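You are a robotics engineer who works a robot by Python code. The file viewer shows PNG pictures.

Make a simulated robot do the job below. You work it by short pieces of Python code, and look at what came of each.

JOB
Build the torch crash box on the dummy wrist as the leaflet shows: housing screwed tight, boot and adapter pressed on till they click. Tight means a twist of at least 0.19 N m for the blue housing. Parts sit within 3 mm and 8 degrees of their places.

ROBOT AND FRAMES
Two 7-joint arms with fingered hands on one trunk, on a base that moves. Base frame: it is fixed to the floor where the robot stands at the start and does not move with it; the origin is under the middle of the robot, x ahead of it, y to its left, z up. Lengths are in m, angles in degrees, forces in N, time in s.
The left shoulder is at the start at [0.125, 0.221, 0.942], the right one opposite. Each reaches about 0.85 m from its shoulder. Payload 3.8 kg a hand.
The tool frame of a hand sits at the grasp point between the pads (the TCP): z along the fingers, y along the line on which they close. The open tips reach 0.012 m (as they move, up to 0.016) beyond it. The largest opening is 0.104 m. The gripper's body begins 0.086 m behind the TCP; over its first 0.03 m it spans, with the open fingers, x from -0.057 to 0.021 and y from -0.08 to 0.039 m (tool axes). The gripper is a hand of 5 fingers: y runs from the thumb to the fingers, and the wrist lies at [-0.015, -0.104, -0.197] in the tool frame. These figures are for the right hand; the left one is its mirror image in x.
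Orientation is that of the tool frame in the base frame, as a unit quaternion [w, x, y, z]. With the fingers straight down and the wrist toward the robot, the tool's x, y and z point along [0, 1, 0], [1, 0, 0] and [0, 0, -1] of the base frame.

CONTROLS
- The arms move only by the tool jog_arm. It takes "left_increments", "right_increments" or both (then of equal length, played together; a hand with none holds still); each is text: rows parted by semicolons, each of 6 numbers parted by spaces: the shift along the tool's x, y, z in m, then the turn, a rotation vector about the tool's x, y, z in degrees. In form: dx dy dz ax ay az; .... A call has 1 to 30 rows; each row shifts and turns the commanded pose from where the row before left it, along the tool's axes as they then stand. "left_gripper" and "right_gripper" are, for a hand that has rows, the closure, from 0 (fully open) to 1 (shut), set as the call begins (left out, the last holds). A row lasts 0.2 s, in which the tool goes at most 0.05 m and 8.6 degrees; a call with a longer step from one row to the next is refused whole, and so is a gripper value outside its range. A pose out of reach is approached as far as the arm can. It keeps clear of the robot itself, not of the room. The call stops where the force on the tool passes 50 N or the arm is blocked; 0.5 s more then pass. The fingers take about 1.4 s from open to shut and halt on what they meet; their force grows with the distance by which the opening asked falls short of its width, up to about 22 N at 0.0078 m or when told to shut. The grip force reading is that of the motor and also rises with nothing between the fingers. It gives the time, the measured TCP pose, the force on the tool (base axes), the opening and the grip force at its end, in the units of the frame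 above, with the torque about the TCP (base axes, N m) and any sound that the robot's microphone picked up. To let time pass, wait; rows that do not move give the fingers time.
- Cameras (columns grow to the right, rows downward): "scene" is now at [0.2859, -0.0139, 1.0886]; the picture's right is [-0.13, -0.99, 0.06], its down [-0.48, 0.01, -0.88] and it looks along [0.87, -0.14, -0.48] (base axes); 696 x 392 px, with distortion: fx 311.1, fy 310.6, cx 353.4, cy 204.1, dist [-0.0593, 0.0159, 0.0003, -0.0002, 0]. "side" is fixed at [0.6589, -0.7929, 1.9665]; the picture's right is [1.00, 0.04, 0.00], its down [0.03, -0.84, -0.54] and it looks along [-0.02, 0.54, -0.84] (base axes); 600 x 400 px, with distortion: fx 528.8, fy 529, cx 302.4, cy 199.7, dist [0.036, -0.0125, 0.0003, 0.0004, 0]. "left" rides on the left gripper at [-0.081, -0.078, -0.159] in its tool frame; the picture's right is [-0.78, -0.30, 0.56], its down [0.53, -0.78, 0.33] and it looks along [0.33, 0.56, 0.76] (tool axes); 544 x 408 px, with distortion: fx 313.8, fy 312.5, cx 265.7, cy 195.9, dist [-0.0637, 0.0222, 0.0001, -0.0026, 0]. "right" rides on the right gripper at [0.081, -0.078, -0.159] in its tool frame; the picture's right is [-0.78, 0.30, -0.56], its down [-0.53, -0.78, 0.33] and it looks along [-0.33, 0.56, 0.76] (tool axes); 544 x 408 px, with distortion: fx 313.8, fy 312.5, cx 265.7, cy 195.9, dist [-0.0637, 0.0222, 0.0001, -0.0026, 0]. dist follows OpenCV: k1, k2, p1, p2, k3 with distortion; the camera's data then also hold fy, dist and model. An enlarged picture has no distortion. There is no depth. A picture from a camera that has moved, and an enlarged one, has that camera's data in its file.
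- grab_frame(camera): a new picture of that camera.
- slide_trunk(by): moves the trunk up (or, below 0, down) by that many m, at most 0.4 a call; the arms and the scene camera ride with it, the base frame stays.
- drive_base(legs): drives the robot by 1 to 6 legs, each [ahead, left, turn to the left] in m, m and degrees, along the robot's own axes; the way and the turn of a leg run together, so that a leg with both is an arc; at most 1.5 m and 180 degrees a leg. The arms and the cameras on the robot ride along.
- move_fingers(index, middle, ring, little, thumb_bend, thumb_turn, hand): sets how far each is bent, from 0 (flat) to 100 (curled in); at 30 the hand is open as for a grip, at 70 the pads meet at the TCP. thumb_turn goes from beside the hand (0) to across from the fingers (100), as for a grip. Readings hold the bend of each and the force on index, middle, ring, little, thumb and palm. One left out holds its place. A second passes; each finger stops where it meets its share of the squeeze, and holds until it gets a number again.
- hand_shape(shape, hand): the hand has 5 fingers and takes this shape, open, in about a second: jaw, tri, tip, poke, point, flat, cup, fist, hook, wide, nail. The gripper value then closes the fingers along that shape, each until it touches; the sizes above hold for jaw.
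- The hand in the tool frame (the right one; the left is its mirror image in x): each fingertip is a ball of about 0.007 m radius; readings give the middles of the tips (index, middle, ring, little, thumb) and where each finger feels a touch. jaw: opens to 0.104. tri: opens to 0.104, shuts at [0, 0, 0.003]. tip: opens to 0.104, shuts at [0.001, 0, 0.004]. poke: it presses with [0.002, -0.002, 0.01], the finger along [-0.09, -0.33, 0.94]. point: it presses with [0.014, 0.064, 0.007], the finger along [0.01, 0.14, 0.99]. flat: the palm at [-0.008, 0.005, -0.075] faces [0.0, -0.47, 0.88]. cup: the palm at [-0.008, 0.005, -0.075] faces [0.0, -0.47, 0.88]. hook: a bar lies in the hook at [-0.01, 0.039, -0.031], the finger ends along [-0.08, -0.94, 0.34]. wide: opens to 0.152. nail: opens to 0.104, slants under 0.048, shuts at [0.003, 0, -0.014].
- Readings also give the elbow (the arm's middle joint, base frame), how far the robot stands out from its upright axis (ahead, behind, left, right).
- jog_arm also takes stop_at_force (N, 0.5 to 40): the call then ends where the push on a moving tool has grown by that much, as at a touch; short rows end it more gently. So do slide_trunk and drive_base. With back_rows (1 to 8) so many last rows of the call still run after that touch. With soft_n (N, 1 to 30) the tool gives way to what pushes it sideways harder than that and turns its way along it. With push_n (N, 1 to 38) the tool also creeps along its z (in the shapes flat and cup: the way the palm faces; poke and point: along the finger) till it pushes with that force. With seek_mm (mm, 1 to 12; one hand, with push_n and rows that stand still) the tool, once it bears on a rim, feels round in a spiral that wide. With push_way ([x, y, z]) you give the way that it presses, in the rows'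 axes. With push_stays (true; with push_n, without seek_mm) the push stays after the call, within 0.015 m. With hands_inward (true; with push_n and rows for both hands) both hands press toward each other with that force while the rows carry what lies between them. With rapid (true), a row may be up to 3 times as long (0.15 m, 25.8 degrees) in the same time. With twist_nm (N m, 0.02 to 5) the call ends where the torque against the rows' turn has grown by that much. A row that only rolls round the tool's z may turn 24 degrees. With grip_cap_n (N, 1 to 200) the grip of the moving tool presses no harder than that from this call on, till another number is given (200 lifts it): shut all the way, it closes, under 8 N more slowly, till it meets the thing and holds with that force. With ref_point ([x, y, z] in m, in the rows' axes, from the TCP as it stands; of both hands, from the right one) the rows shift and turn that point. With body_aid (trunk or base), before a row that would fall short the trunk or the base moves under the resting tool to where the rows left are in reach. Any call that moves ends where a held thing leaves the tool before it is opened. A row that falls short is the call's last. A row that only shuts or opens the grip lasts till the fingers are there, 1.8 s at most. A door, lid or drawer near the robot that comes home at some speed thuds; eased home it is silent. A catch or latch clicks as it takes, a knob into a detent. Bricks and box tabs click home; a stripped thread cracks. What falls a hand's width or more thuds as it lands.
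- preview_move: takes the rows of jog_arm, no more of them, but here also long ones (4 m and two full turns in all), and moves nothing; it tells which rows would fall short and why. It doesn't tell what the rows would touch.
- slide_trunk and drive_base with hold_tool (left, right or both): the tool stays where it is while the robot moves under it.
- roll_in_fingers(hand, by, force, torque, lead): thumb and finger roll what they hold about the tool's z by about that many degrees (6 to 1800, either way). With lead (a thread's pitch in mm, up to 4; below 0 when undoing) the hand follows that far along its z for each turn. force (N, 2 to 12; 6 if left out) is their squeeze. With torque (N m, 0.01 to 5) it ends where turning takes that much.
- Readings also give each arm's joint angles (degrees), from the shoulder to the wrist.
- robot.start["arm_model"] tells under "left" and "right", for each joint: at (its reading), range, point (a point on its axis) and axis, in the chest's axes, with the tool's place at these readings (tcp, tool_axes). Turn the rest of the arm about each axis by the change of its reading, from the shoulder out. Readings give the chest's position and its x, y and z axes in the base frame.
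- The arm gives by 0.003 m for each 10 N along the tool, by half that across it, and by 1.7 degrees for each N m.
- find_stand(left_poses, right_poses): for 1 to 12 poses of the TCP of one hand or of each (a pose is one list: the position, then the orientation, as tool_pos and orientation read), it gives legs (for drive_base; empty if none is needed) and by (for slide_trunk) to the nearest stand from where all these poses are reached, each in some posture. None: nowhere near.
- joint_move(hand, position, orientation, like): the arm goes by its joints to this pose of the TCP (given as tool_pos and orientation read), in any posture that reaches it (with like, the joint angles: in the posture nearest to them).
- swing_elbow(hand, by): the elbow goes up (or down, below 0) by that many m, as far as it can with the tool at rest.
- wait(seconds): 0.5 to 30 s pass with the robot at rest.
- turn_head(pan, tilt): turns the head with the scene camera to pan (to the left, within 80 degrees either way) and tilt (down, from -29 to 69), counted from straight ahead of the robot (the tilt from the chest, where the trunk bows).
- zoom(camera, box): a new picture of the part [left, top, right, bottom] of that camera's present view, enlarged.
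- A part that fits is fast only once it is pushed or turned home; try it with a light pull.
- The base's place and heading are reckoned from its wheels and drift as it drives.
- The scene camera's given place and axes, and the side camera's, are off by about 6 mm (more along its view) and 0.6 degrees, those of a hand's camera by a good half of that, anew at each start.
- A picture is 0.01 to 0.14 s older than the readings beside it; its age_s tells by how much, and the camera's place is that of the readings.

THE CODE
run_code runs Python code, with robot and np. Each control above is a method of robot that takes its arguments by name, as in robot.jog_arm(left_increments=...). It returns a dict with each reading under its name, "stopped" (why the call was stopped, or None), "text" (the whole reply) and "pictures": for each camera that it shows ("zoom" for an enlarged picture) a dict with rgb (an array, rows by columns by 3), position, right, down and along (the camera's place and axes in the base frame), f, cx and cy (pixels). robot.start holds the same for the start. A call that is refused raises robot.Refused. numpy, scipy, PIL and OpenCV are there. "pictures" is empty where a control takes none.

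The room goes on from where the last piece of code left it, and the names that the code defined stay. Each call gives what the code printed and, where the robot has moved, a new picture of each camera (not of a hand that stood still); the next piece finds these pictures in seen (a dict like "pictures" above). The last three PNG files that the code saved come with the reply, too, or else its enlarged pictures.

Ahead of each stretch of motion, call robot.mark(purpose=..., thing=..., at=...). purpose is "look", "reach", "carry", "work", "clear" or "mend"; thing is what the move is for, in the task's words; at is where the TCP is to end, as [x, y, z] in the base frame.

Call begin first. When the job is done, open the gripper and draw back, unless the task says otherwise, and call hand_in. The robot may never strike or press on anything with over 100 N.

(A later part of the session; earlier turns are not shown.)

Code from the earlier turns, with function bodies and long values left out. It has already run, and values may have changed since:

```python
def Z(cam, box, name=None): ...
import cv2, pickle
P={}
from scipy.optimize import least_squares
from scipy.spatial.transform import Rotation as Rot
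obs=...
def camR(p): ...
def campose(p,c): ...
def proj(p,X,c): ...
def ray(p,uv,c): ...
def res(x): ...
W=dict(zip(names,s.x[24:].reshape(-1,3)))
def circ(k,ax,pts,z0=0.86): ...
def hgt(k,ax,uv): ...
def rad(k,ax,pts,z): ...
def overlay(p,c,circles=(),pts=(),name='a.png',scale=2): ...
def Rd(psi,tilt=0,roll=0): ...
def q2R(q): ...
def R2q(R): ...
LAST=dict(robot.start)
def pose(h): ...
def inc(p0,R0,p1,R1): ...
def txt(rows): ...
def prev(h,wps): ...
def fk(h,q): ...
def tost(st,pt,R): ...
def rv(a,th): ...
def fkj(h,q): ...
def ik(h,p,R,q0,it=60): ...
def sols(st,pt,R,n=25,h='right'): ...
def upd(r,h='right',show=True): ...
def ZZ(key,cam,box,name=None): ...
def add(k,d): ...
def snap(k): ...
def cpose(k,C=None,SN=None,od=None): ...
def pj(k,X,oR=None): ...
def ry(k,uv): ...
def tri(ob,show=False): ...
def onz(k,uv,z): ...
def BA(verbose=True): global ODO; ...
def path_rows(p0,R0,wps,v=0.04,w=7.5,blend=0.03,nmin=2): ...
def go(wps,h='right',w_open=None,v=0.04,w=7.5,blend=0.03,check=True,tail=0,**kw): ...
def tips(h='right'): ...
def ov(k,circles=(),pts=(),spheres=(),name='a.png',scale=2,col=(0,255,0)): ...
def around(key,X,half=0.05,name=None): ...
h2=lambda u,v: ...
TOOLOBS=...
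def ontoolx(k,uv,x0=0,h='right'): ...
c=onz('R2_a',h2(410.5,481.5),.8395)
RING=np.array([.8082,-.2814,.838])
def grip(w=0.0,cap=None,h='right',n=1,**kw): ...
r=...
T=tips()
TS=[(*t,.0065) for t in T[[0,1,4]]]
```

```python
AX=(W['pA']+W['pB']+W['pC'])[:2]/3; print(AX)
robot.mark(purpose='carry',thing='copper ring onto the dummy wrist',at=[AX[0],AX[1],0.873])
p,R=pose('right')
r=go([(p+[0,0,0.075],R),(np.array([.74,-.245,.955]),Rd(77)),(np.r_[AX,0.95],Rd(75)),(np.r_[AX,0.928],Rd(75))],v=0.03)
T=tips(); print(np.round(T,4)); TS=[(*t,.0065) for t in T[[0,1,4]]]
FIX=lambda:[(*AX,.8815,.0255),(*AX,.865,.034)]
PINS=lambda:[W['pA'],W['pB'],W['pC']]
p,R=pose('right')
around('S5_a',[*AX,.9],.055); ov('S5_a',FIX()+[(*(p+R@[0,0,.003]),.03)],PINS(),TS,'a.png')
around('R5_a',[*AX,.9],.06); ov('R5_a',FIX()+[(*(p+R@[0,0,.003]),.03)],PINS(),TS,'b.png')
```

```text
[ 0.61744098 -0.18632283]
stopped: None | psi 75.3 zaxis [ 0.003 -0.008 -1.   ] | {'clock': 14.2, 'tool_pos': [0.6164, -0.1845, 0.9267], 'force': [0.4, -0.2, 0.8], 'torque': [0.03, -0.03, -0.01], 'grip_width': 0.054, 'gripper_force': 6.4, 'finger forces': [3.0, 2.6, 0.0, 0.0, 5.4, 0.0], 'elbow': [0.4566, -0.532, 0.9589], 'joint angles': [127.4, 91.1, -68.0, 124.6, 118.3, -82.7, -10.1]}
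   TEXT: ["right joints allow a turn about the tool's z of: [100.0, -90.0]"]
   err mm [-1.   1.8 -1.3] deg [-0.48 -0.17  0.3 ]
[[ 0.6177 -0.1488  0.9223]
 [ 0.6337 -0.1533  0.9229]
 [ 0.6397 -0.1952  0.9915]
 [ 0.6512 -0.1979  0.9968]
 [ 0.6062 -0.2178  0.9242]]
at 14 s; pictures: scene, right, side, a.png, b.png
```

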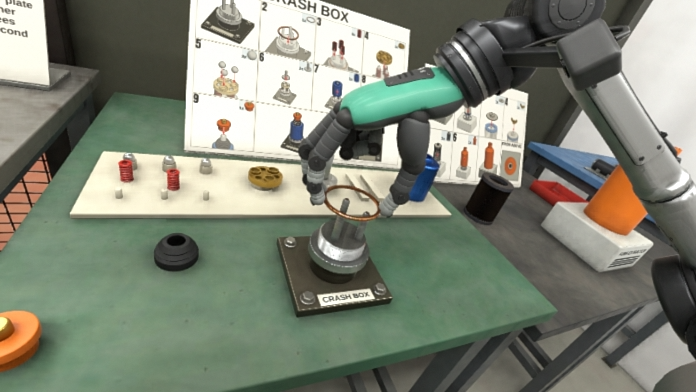

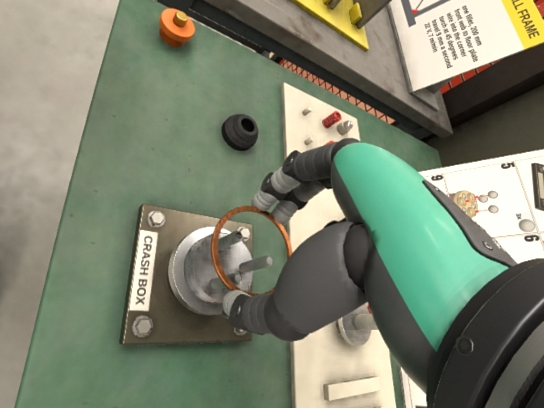

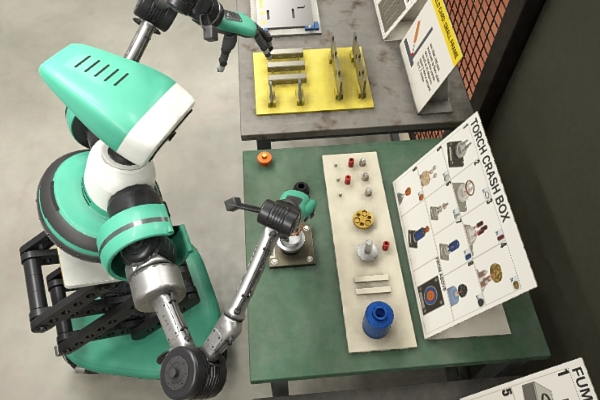

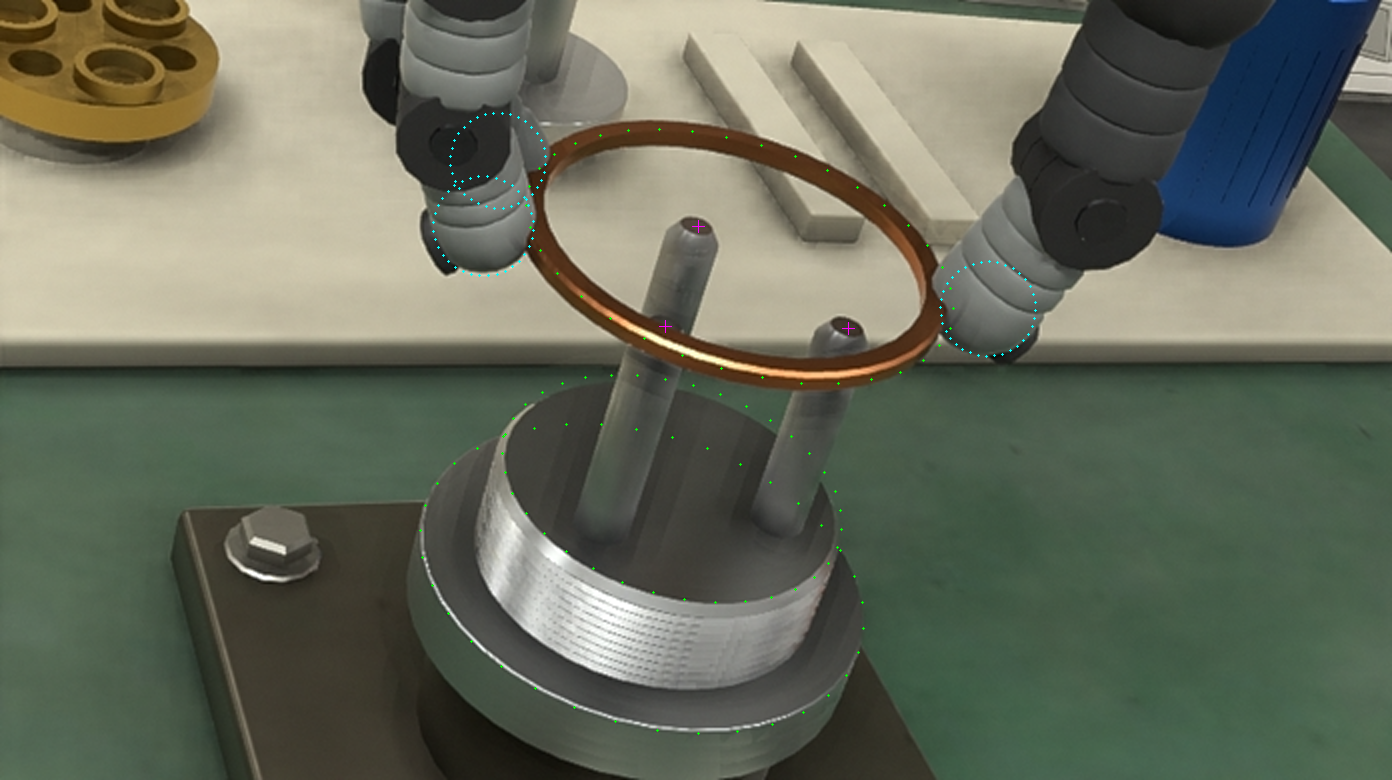

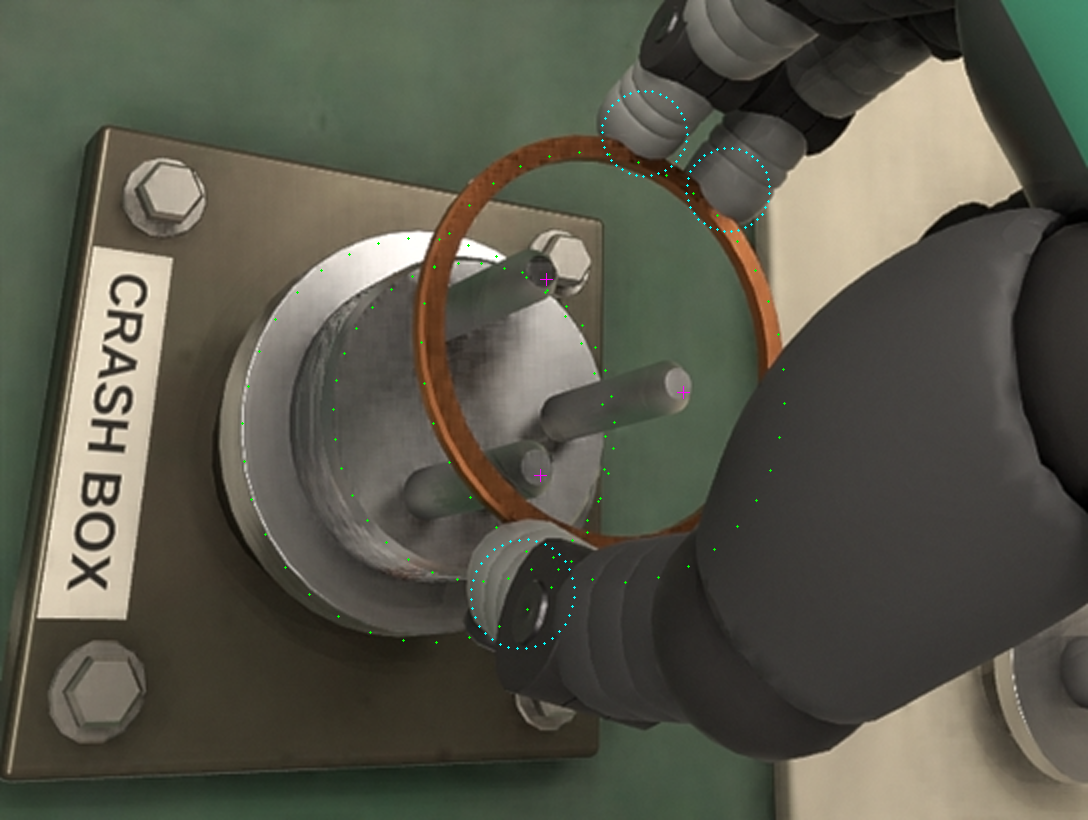

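```python
add('R5_a',{'pA':h2(541,270),'pB':h2(536,466),'pC':h2(678,382),'NL':h2(171,191),'NR':h2(103,692),'FL':h2(567,259)})
add('S5_a',{'pC':h2(697,226),'pB':h2(847,327),'FL':h2(277,526)})
add('S3_a',{'pC':h2(431,696),'stem':h2(203,77)})
TOOLOBS+=[('R5_a',h2(640,121),T[0],2.),('R5_a',h2(731,180),T[1],2.),('S5_a',h2(482,222),T[0],2.),('S5_a',h2(986,306),T[4],2.),
 ('R3_a',h2(625,157),np.array([0.8108,-0.2384,0.8544]),2.),('R3_a',h2(713,213),np.array([0.8269,-0.2402,0.8544]),2.),
 ('S3_a',h2(392,335),np.array([0.8108,-0.2384,0.8544]),2.),('S3_a',h2(1016,438),np.array([0.8025,-0.3225,0.8555]),2.)]
BA()
AX=(W['pA']+W['pB']+W['pC'])[:2]/3; print(AX)
from scipy.spatial import cKDTree
def circ3(x,r,n=720):
    t=np.linspace(0,2*np.pi,n,endpoint=False); R=Rot.from_rotvec([x[3],x[4],0]).as_matrix()
    return x[:3]+np.stack([r*np.cos(t),r*np.sin(t),0*t],-1)@R.T
def fitring(keys,c0):
    M={}
    for k in keys:
        hsv=cv2.cvtColor(P[k]['rgb'],cv2.COLOR_RGB2HSV); m=(hsv[...,0]>4)&(hsv[...,0]<15)&(hsv[...,1]>110)
        uv=np.argwhere(m)[:,::-1].astype(float); d,_=cKDTree(pj(k,circ3(np.r_[c0,0,0],.028))).query(uv); M[k]=uv[d<20][::3]
    def f(x):
        r=[]
        for k in keys:
            q=pj(k,circ3(x,.028)); _,i=cKDTree(q).query(M[k]); tg=np.roll(q,-1,0)-np.roll(q,1,0); tg/=np.linalg.norm(tg,axis=1)[:,None]
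            e=M[k]-q[i]; r.append(e[:,0]*tg[i,1]-e[:,1]*tg[i,0])
        return np.concatenate(r)
    s=least_squares(f,np.r_[c0,0,0],x_scale=[.001]*3+[.02]*2,diff_step=1e-4 if 0 else None); return s.x,np.std(s.fun)
x,e=fitring(['S5_a','R5_a'],p+R@[0,0,.003]); print(np.round(x[:3],4),np.degrees(x[3:]),e,'offset mm',(x[:2]-AX)*1000, 'in tool',R.T@(x[:3]-p))
```

```text
S [-1.8  3.  -0.6] [0.16 0.16 0.16]
D [ 2.9  2.1 -0.5] [0.2  0.45 0.02]
L [ 1.4  3.1 -1.8] [-0.29 -0.21  0.28]
R [ 1.1  1.1 -4.9] [ 0.08  0.29 -0.01]
odo [-0.0011 -0.0018  0.0015] cost 70.55138828426273
 snap L [ 0.1  0.1 -0. ] [-0.02 -0.02  0.02]
 snap R [ 0.2 -0.1 -0.1] [0.05 0.04 0.02]
 snap R1 [-0.2 -0.3  0.1] [ 0.03 -0.08 -0.01]
 snap R2 [-0.1 -0.  -0.2] [-0.01  0.   -0.01]
 snap R3 [0.2 0.1 0. ] [-0.02  0.03 -0.  ]
 snap R5 [0.  0.4 0.1] [-0.04  0.02  0.01]
 snap S [-0.   0.  -0.1] [ 0.02 -0.    0.05]
 snap S1 [-0.  0.  0.] [ 0.01  0.01 -0.02]
 snap S2 [ 0.  0. -0.] [ 0.01  0.   -0.01]
 snap S3 [-0.  -0.1  0.1] [-0.02 -0.    0.  ]
 snap S5 [ 0.   0.  -0.1] [-0.01 -0.   -0.01]
pA [ 0.6076 -0.1736  0.9153] [0.4 0.3 0.4] {}
pB [ 0.6109 -0.2012  0.9154] [0.4 0.3 0.4] {}
pC [ 0.6332 -0.1845  0.9153] [0.4 0.3 0.4] {'R2_b': [-2.9, 0.0]}
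NL [ 0.5703 -0.1497  0.8371] [0.4 0.4 0.5] {}
NR [ 0.5805 -0.2334  0.8372] [0.4 0.4 0.5] {}
FL [ 0.654  -0.1391  0.8372] [0.5 0.3 0.5] {}
FR [ 0.6645 -0.223   0.8371] [0.5 0.4 0.5] {'R_wrist': [1.9, 0.3]}
b1 [0.7972 0.0692 0.8429] [0.8 0.6 0.5] {}
b2 [0.8034 0.0213 0.8429] [0.7 0.5 0.5] {}
b3 [ 0.8095 -0.0265  0.8429] [0.7 0.5 0.5] {}
s1 [0.7663 0.0635 0.8529] [0.7 0.6 0.5] {}
s2 [0.7566 0.0067 0.8529] [0.7 0.5 0.5] {}
s3 [ 0.8461 -0.1839  0.8529] [0.7 0.4 0.5] {}
stem [ 0.8008 -0.2033  0.8902] [0.6 0.3 0.4] {}
adap [0.5347 0.0715 0.8515] [0.8 0.7 0.7] {'L_boot': [2.3, -0.3]}
boot [ 0.6365 -0.0192  0.8428] [0.7 0.5 0.6] {'L_tray': [2.0, 0.7]}
house [ 0.8154 -0.3793  0.9072] [0.7 0.5 0.5] {}
tNL [0.689  0.095  0.8272] [0.8 0.7 0.6] {}
tFL [0.8364 0.114  0.8272] [0.9 0.7 0.6] {}
tNR [ 0.7564 -0.4406  0.8271] [0.7 0.6 0.6] {}
tabNL [0.4694 0.108  0.8167] [0.9 1.5 2. ] {}
ring [ 0.8088 -0.2814  0.8374] [0.6 0.4 0.6] {}
cup1 [ 0.7971 -0.0966  0.8476] [0.6 0.4 0.5] {}
cup2 [ 0.7779 -0.1174  0.8476] [0.6 0.4 0.5] {}
cup3 [ 0.8052 -0.1236  0.8475] [0.6 0.4 0.5] {}
[ 0.61722493 -0.18644593]
[ 0.6156 -0.1834  0.9239] [ 0.03359934 -0.91110208] 3.853578566613624 offset mm [-1.62139419  3.08114502] in tool [0.00107227 0.00091628 0.00274629]
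at 14 s; pictures: none, as the robot has not moved
```

```python
def rel(d,h='right',dR=None,**kw):
    p,R=pose(h); ds=np.array(d,float).reshape(-1,3)
    R1=R if dR is None else Rot.from_rotvec(np.radians(dR)).as_matrix()@R
    return go([(p+x,R1) for x in ds],h=h,**kw)
r=rel([[.0016,-.0031,-.012],[.0016,-.0031,-.0365]],dR=[0,0.9,0],v=0.012)
p,R=pose('right')
around('S6_a',[*AX,.88],.04); around('R6_a',[*AX,.88],.05)
x,e=fitring(['S6_a','R6_a'],p+R@[0.001,0.001,.003]); print(np.round(x[:3],4),np.degrees(x[3:]),e,'offset mm',(x[:2]-AX)*1000, 'in tool',R.T@(x[:3]-p))
FIX=lambda:[(*AX,.8805,.025),(*AX,.8645,.034)]
ov('S6_a',FIX()+[(*x[:3],.028)],PINS(),[],'a.png'); ov('R6_a',FIX()+[(*x[:3],.028)],PINS(),[],'b.png')
```

```text
stopped: None | psi 75.1 zaxis [-0.013 -0.006 -1.   ] | {'clock': 15.7, 'tool_pos': [0.6197, -0.1876, 0.8917], 'force': [-0.4, 0.2, 0.3], 'torque': [-0.01, 0.04, 0.02], 'grip_width': 0.054, 'gripper_force': 5.9, 'finger forces': [3.0, 2.7, 0.0, 0.0, 5.5, 0.1], 'elbow': [0.4388, -0.5399, 0.9534], 'joint angles': [123.7, 95.1, -70.6, 127.5, 117.0, -77.8, -13.0]}
   TEXT: ["right joints allow a turn about the tool's z of: [90.0, -90.0]"]
   err mm [1.7 0.  1.5] deg [ 0.12  0.01 -0.25]
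[ 0.6181 -0.1868  0.8889] [0.25295634 0.4524182 ] 5.0326443495700275 offset mm [ 0.89453111 -0.32983701] in tool [0.00170916 0.00041534 0.00281355]
at 16 s; pictures: scene, right, side, a.png, b.png
```

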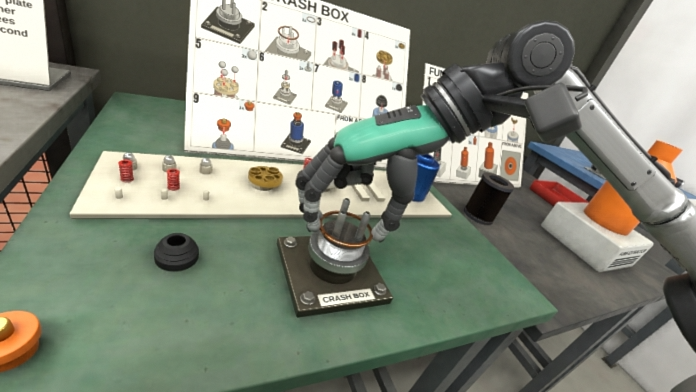

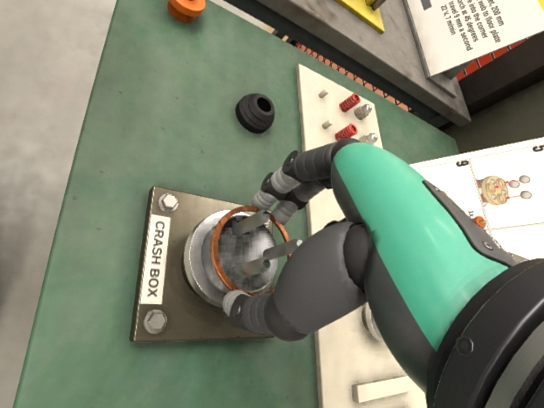

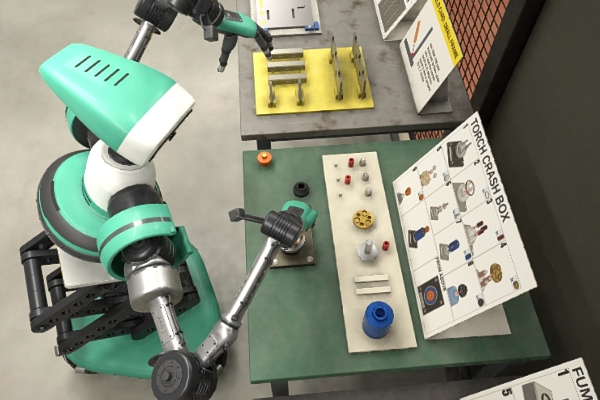

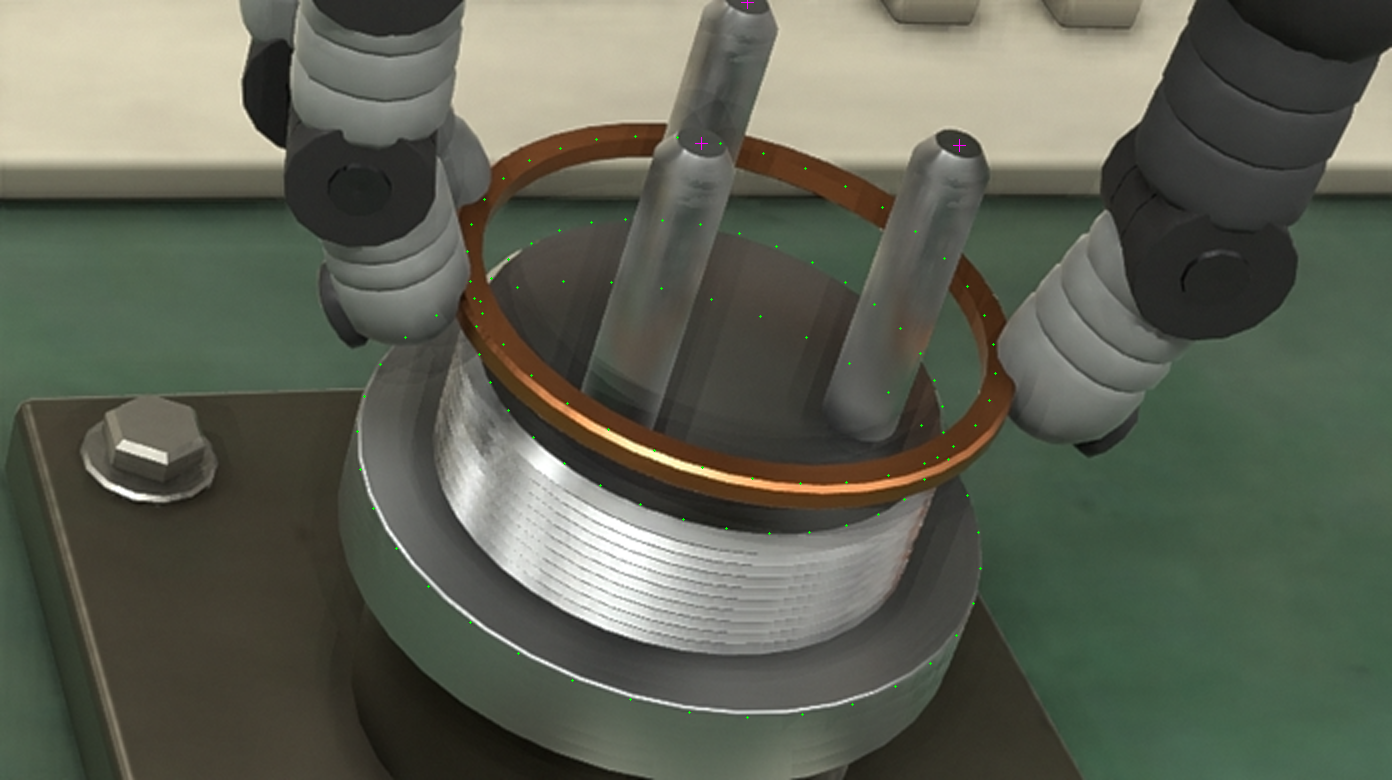

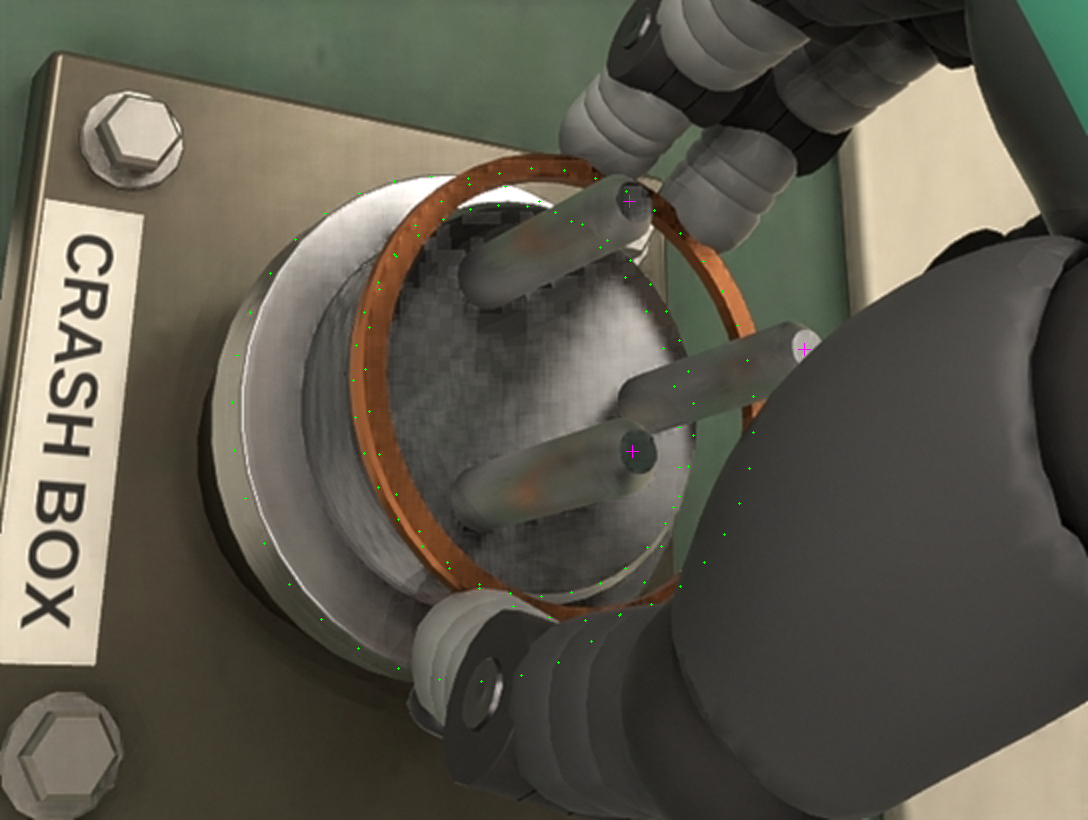

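```python
r=rel([[-.0006,.0003,-.004],[-.0006,.0003,-.0165]],v=0.005,stop_at_force=3)
p,R=pose('right')
around('S7_a',[*AX,.88],.04); around('R7_a',[*AX,.88],.05)
x,e=fitring(['S7_a','R7_a'],p+R@[0.001,0.001,.003]); print(np.round(x[:3],4),np.degrees(x[3:]),e,'offset mm',(x[:2]-AX)*1000, 'in tool',R.T@(x[:3]-p))
ov('S7_a',FIX()+[(*x[:3],.028)],PINS(),[],'a.png'); ov('R7_a',FIX()+[(*x[:3],.028)],PINS(),[],'b.png')
```

```text
stopped: None | psi 75.1 zaxis [-0.013 -0.004 -1.   ] | {'clock': 17.0, 'tool_pos': [0.6169, -0.1873, 0.875], 'force': [0.0, 0.2, 0.6], 'torque': [0.03, -0.03, 0.0], 'grip_width': 0.054, 'gripper_force': 6.1, 'finger forces': [3.0, 3.3, 0.0, 0.1, 5.8, 0.1], 'elbow': [0.4337, -0.5392, 0.951], 'joint angles': [122.0, 96.7, -71.8, 129.3, 116.0, -75.2, -13.9]}
   TEXT: ["right joints allow a turn about the tool's z of: [90.0, -150.0]"]
   err mm [-2.2  0.  -0.2] deg [ 0.11 -0.01 -0.  ]
[ 0.6173 -0.186   0.8724] [0.44627163 0.77409595] 5.058775733796397 offset mm [0.02731585 0.43915211] in tool [-3.53550982e-05  1.35961973e-03  2.56367442e-03]
at 17 s; pictures: scene, right, side, a.png, b.png
```

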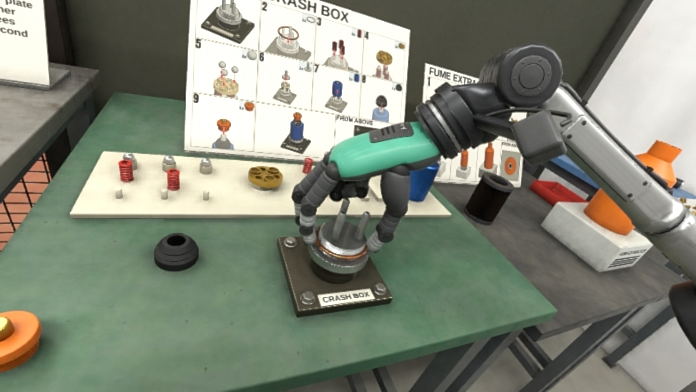

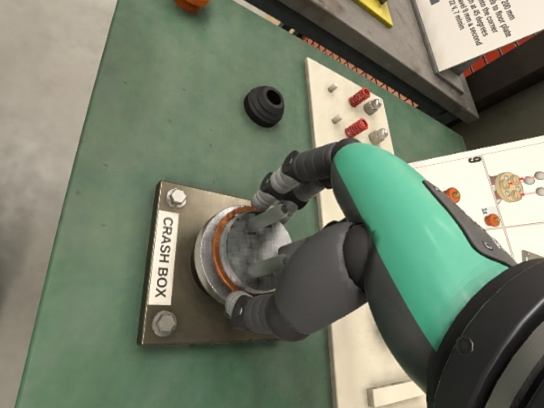

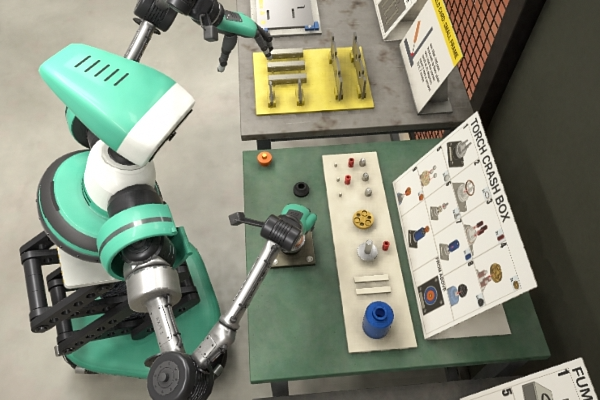

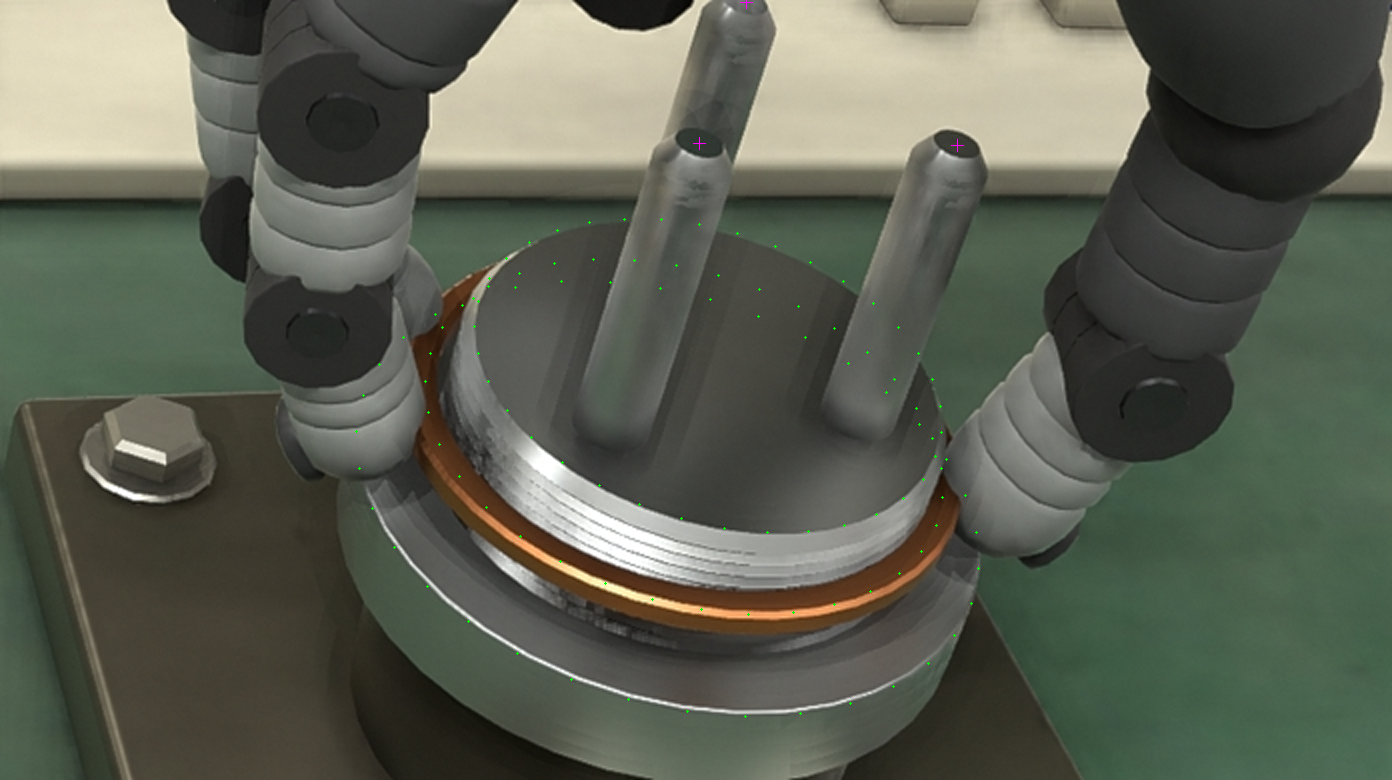

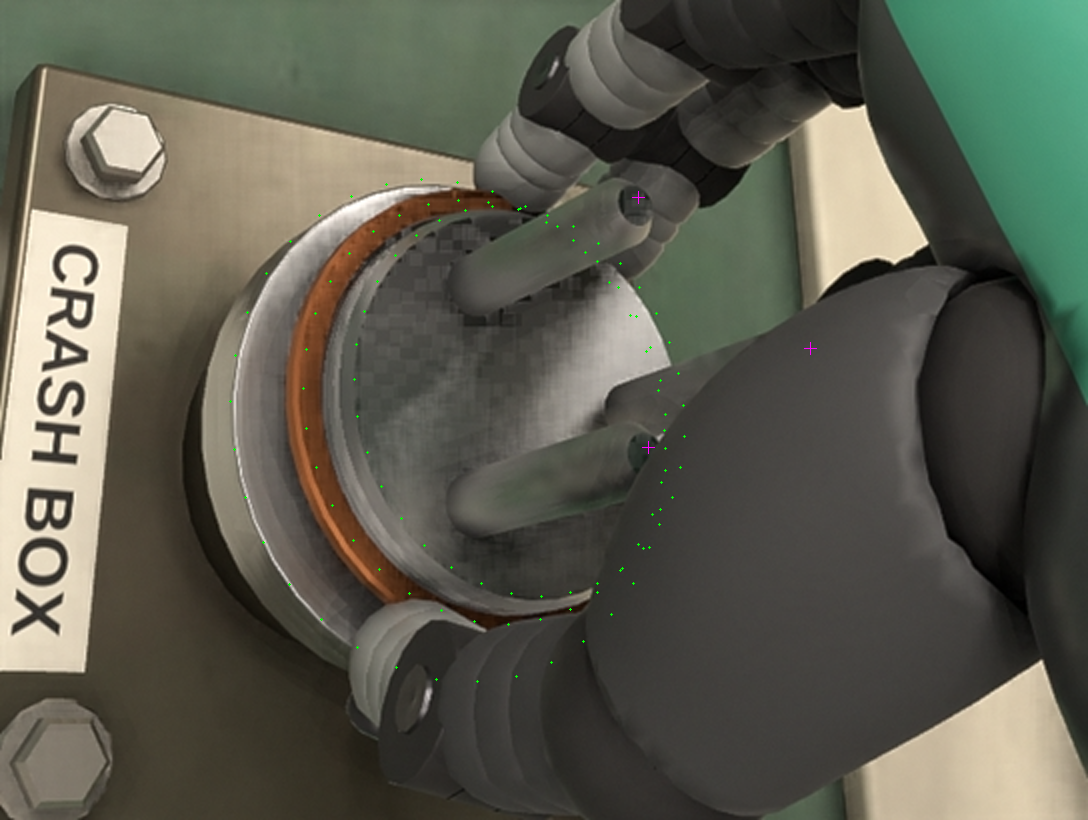

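```python
def release(w_open,wps,h='right',**kw):
    p,R=pose(h); rows=[np.zeros(6)]+path_rows(p,R,wps,**kw)
    return upd(robot.jog_arm(**{h+'_increments':txt(rows),h+'_gripper':float(1-w_open/0.104)}),h)
p,R=pose('right')
robot.mark(purpose='clear',thing='copper ring',at=[AX[0],AX[1],0.945])
r=release(0.072,[(np.r_[p[:2],0.945],R)],v=0.03)
around('S8_a',[*AX,.88],.04); 
ov('S8_a',FIX()+[(*AX,.866,.028)],PINS(),[],'a.png')
```

```text
stopped: None | psi 75.1 zaxis [-0.013 -0.004 -1.   ] | {'clock': 19.3, 'tool_pos': [0.6175, -0.1881, 0.9438], 'force': [-0.1, -0.8, 0.1], 'torque': [0.02, -0.01, 0.01], 'grip_width': 0.0716, 'gripper_force': 0.0, 'finger forces': [0.0, 0.0, 0.0, 0.0, 0.0, 0.0], 'elbow': [0.462, -0.5267, 0.9601], 'joint angles': [125.9, 89.3, -63.8, 121.8, 119.7, -85.6, -9.1]}
   TEXT: ["right joints allow a turn about the tool's z of: [80.0, -80.0]"]
at 19 s; pictures: scene, right, side, a.png
```

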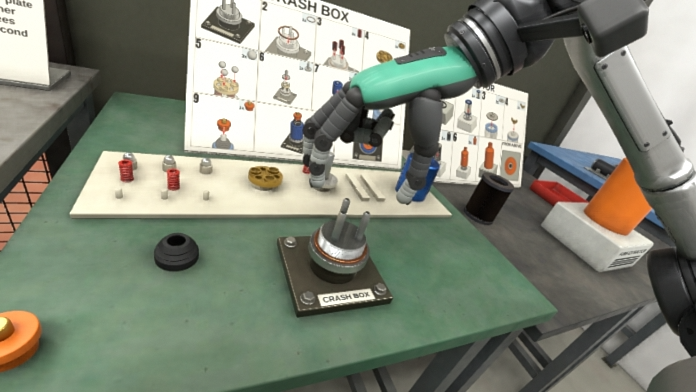

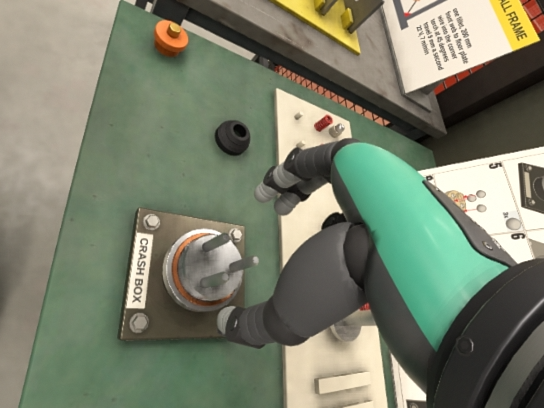

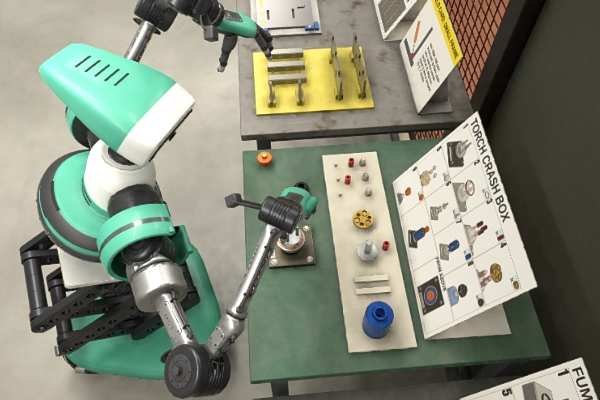

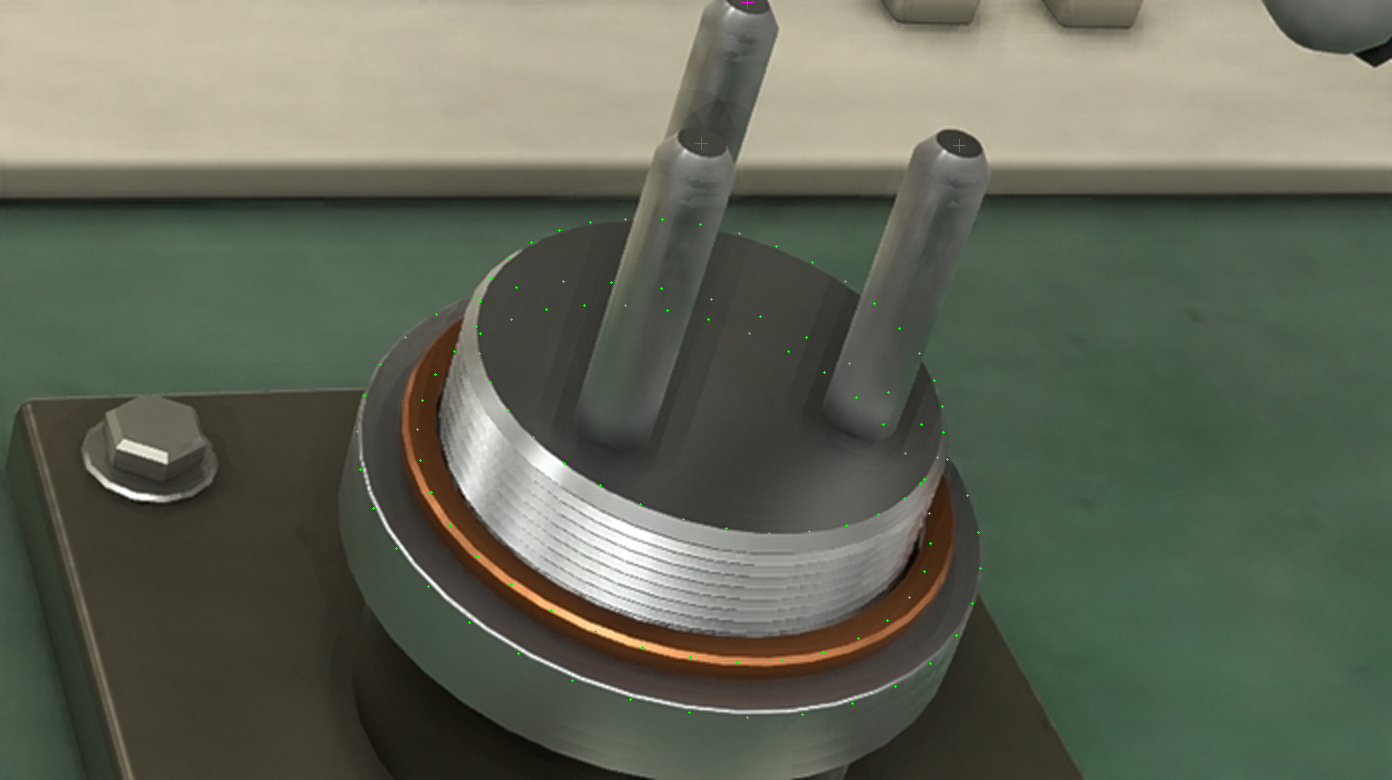

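```python
S3=W['s3'].copy()
robot.mark(purpose='reach',thing='first red spring',at=[S3[0],S3[1],0.849])
r=go([(np.r_[S3[:2]-[.01,0],0.935],Rd(88)),(np.r_[S3[:2],0.905],Rd(88)),(np.r_[S3[:2],0.868],Rd(88))],w_open=0.028,v=0.035,blend=.02)
def TSS(): return [(*t,.0065) for t in tips()[[0,1,4]]]
print(np.round(tips(),4),LAST['right_fingertips'])
around('S9_a',S3,.035); ov('S9_a',[(*S3,.0075),(*S3[:2],.8272,.0075)],[S3],TSS(),'a.png')
around('R9_a',S3,.04); ov('R9_a',[(*S3,.0075),(*S3[:2],.8272,.0075)],[S3,W['stem']],TSS(),'b.png')
```

```text
stopped: None | psi 87.8 zaxis [-0.002 -0.002 -1.   ] | {'clock': 21.9, 'tool_pos': [0.8462, -0.1814, 0.8688], 'force': [0.2, -0.5, -0.2], 'torque': [-0.02, -0.05, 0.03], 'grip_width': 0.0272, 'gripper_force': 0.1, 'finger forces': [0.0, 0.0, 0.0, 0.0, 0.1, 0.0], 'elbow': [0.5704, -0.412, 0.9628], 'joint angles': [118.5, 59.4, -74.0, 64.7, 114.1, -87.7, -53.6]}
   TEXT: ["right joints allow a turn about the tool's z of: [200.0, -40.0]"]
   err mm [0.1 2.5 0.8] deg [-0.11  0.12 -0.18]
[[ 0.8384 -0.1605  0.865 ]
 [ 0.856  -0.1612  0.865 ]
 [ 0.871  -0.1887  0.9248]
 [ 0.8832 -0.191   0.93  ]
 [ 0.846  -0.2032  0.866 ]] [[0.0086, 0.0206, 0.0038], [-0.009, 0.0206, 0.0037], [-0.025, -0.0065, -0.056], [-0.0372, -0.0083, -0.0613], [-0.0006, -0.0218, 0.0028]]
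at 22 s; pictures: scene, right, side, a.png, b.png
```

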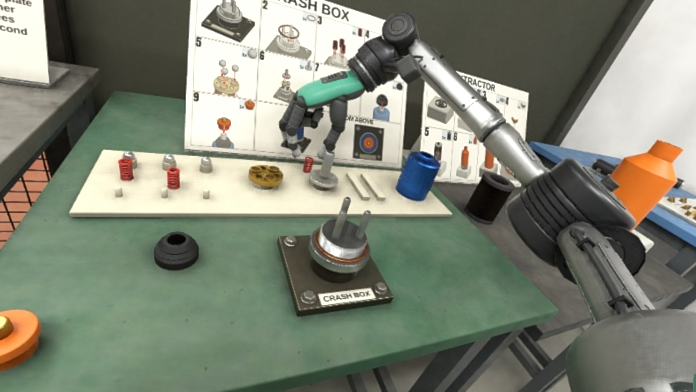

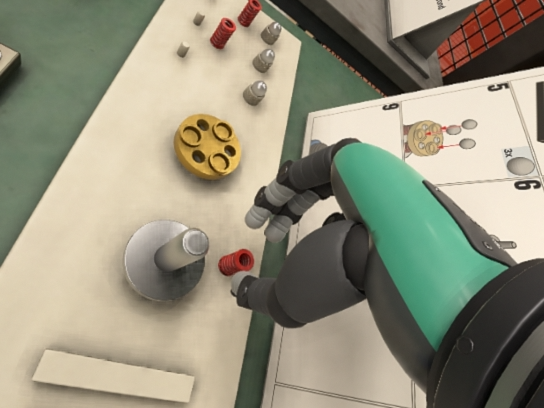

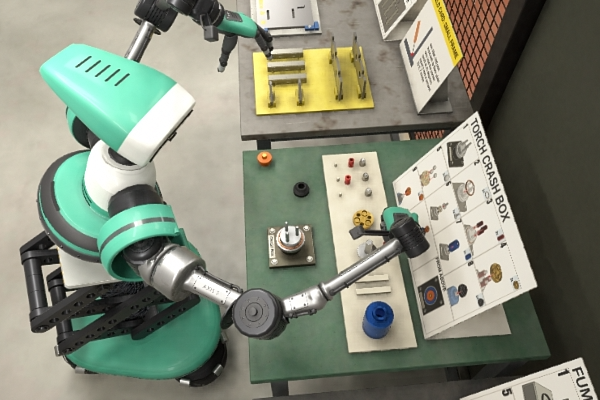

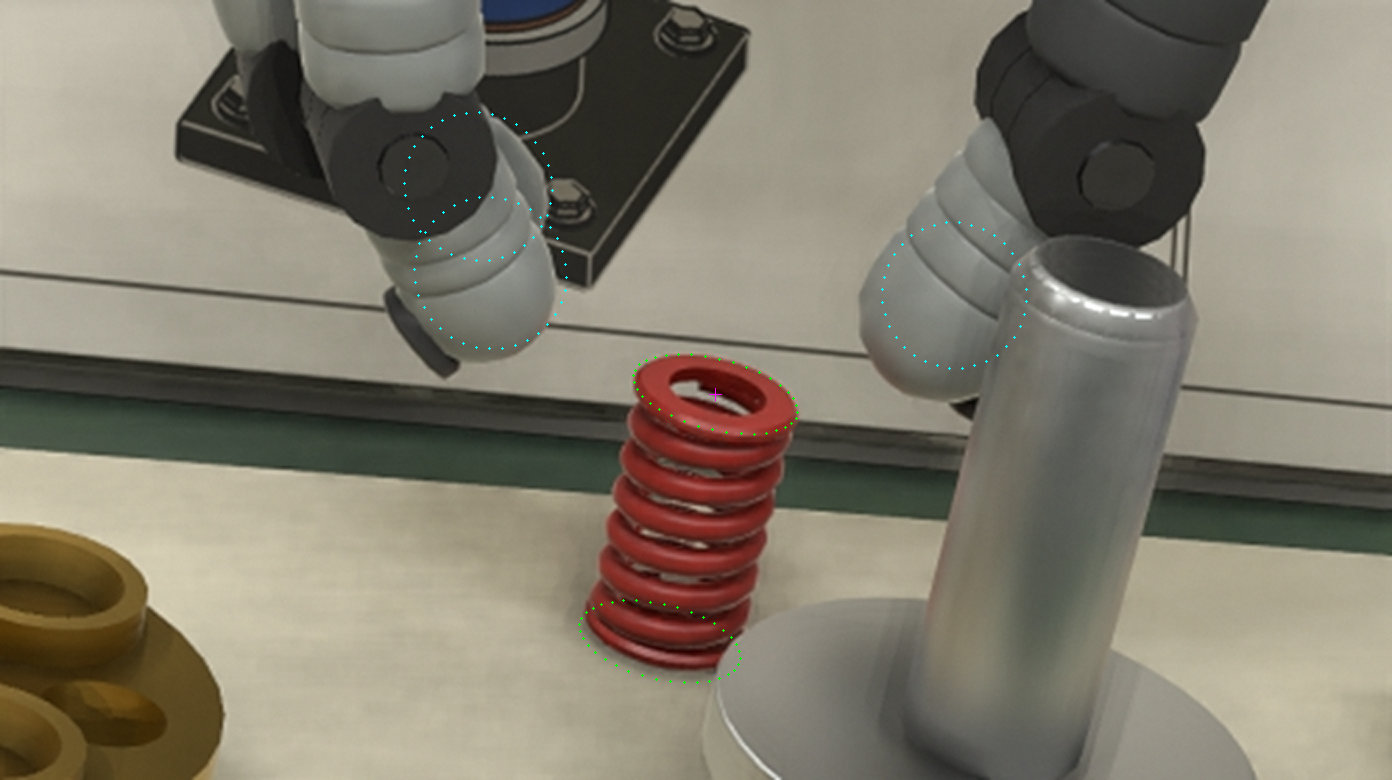

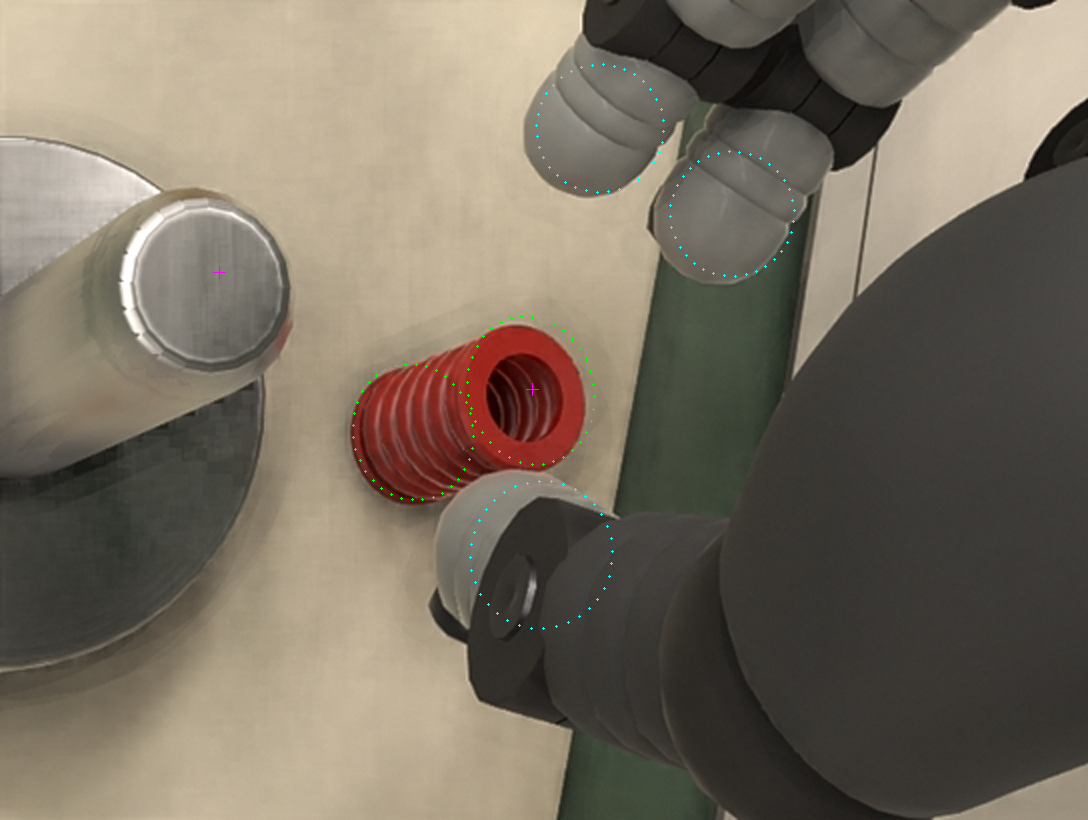

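```python
c=onz('R9_a',h2(523,397),S3[2]); print(c)
p,R=pose('right')
tgt=np.r_[(c-R@[0,.0015,0])[:2],0.8498]
r=go([(np.r_[tgt[:2],.862],Rd(88)),(tgt,Rd(88))],v=0.008,stop_at_force=3)
around('S10_a',S3,.03); ov('S10_a',[(*S3,.0075)],[S3],TSS(),'a.png')
around('R10_a',S3,.035); ov('R10_a',[(*S3,.0075)],[S3,W['stem']],TSS(),'b.png')
```

```text
[ 0.84538334 -0.18510344  0.85294736]
stopped: None | psi 87.8 zaxis [-0.002 -0.002 -1.   ] | {'clock': 23.2, 'tool_pos': [0.8467, -0.1878, 0.8501], 'force': [-0.1, 0.3, 0.2], 'torque': [0.01, -0.02, -0.02], 'grip_width': 0.0272, 'gripper_force': 0.1, 'finger forces': [0.1, 0.1, 0.1, 0.0, 0.0, 0.1], 'elbow': [0.5668, -0.4221, 0.9572], 'joint angles': [116.0, 61.0, -73.7, 66.1, 114.3, -86.2, -54.9]}
   TEXT: ["right joints allow a turn about the tool's z of: [200.0, -40.0]"]
   err mm [ 1.4 -1.2  0.3] deg [-0.11  0.12 -0.18]
at 23 s; pictures: scene, right, side, a.png, b.png
```

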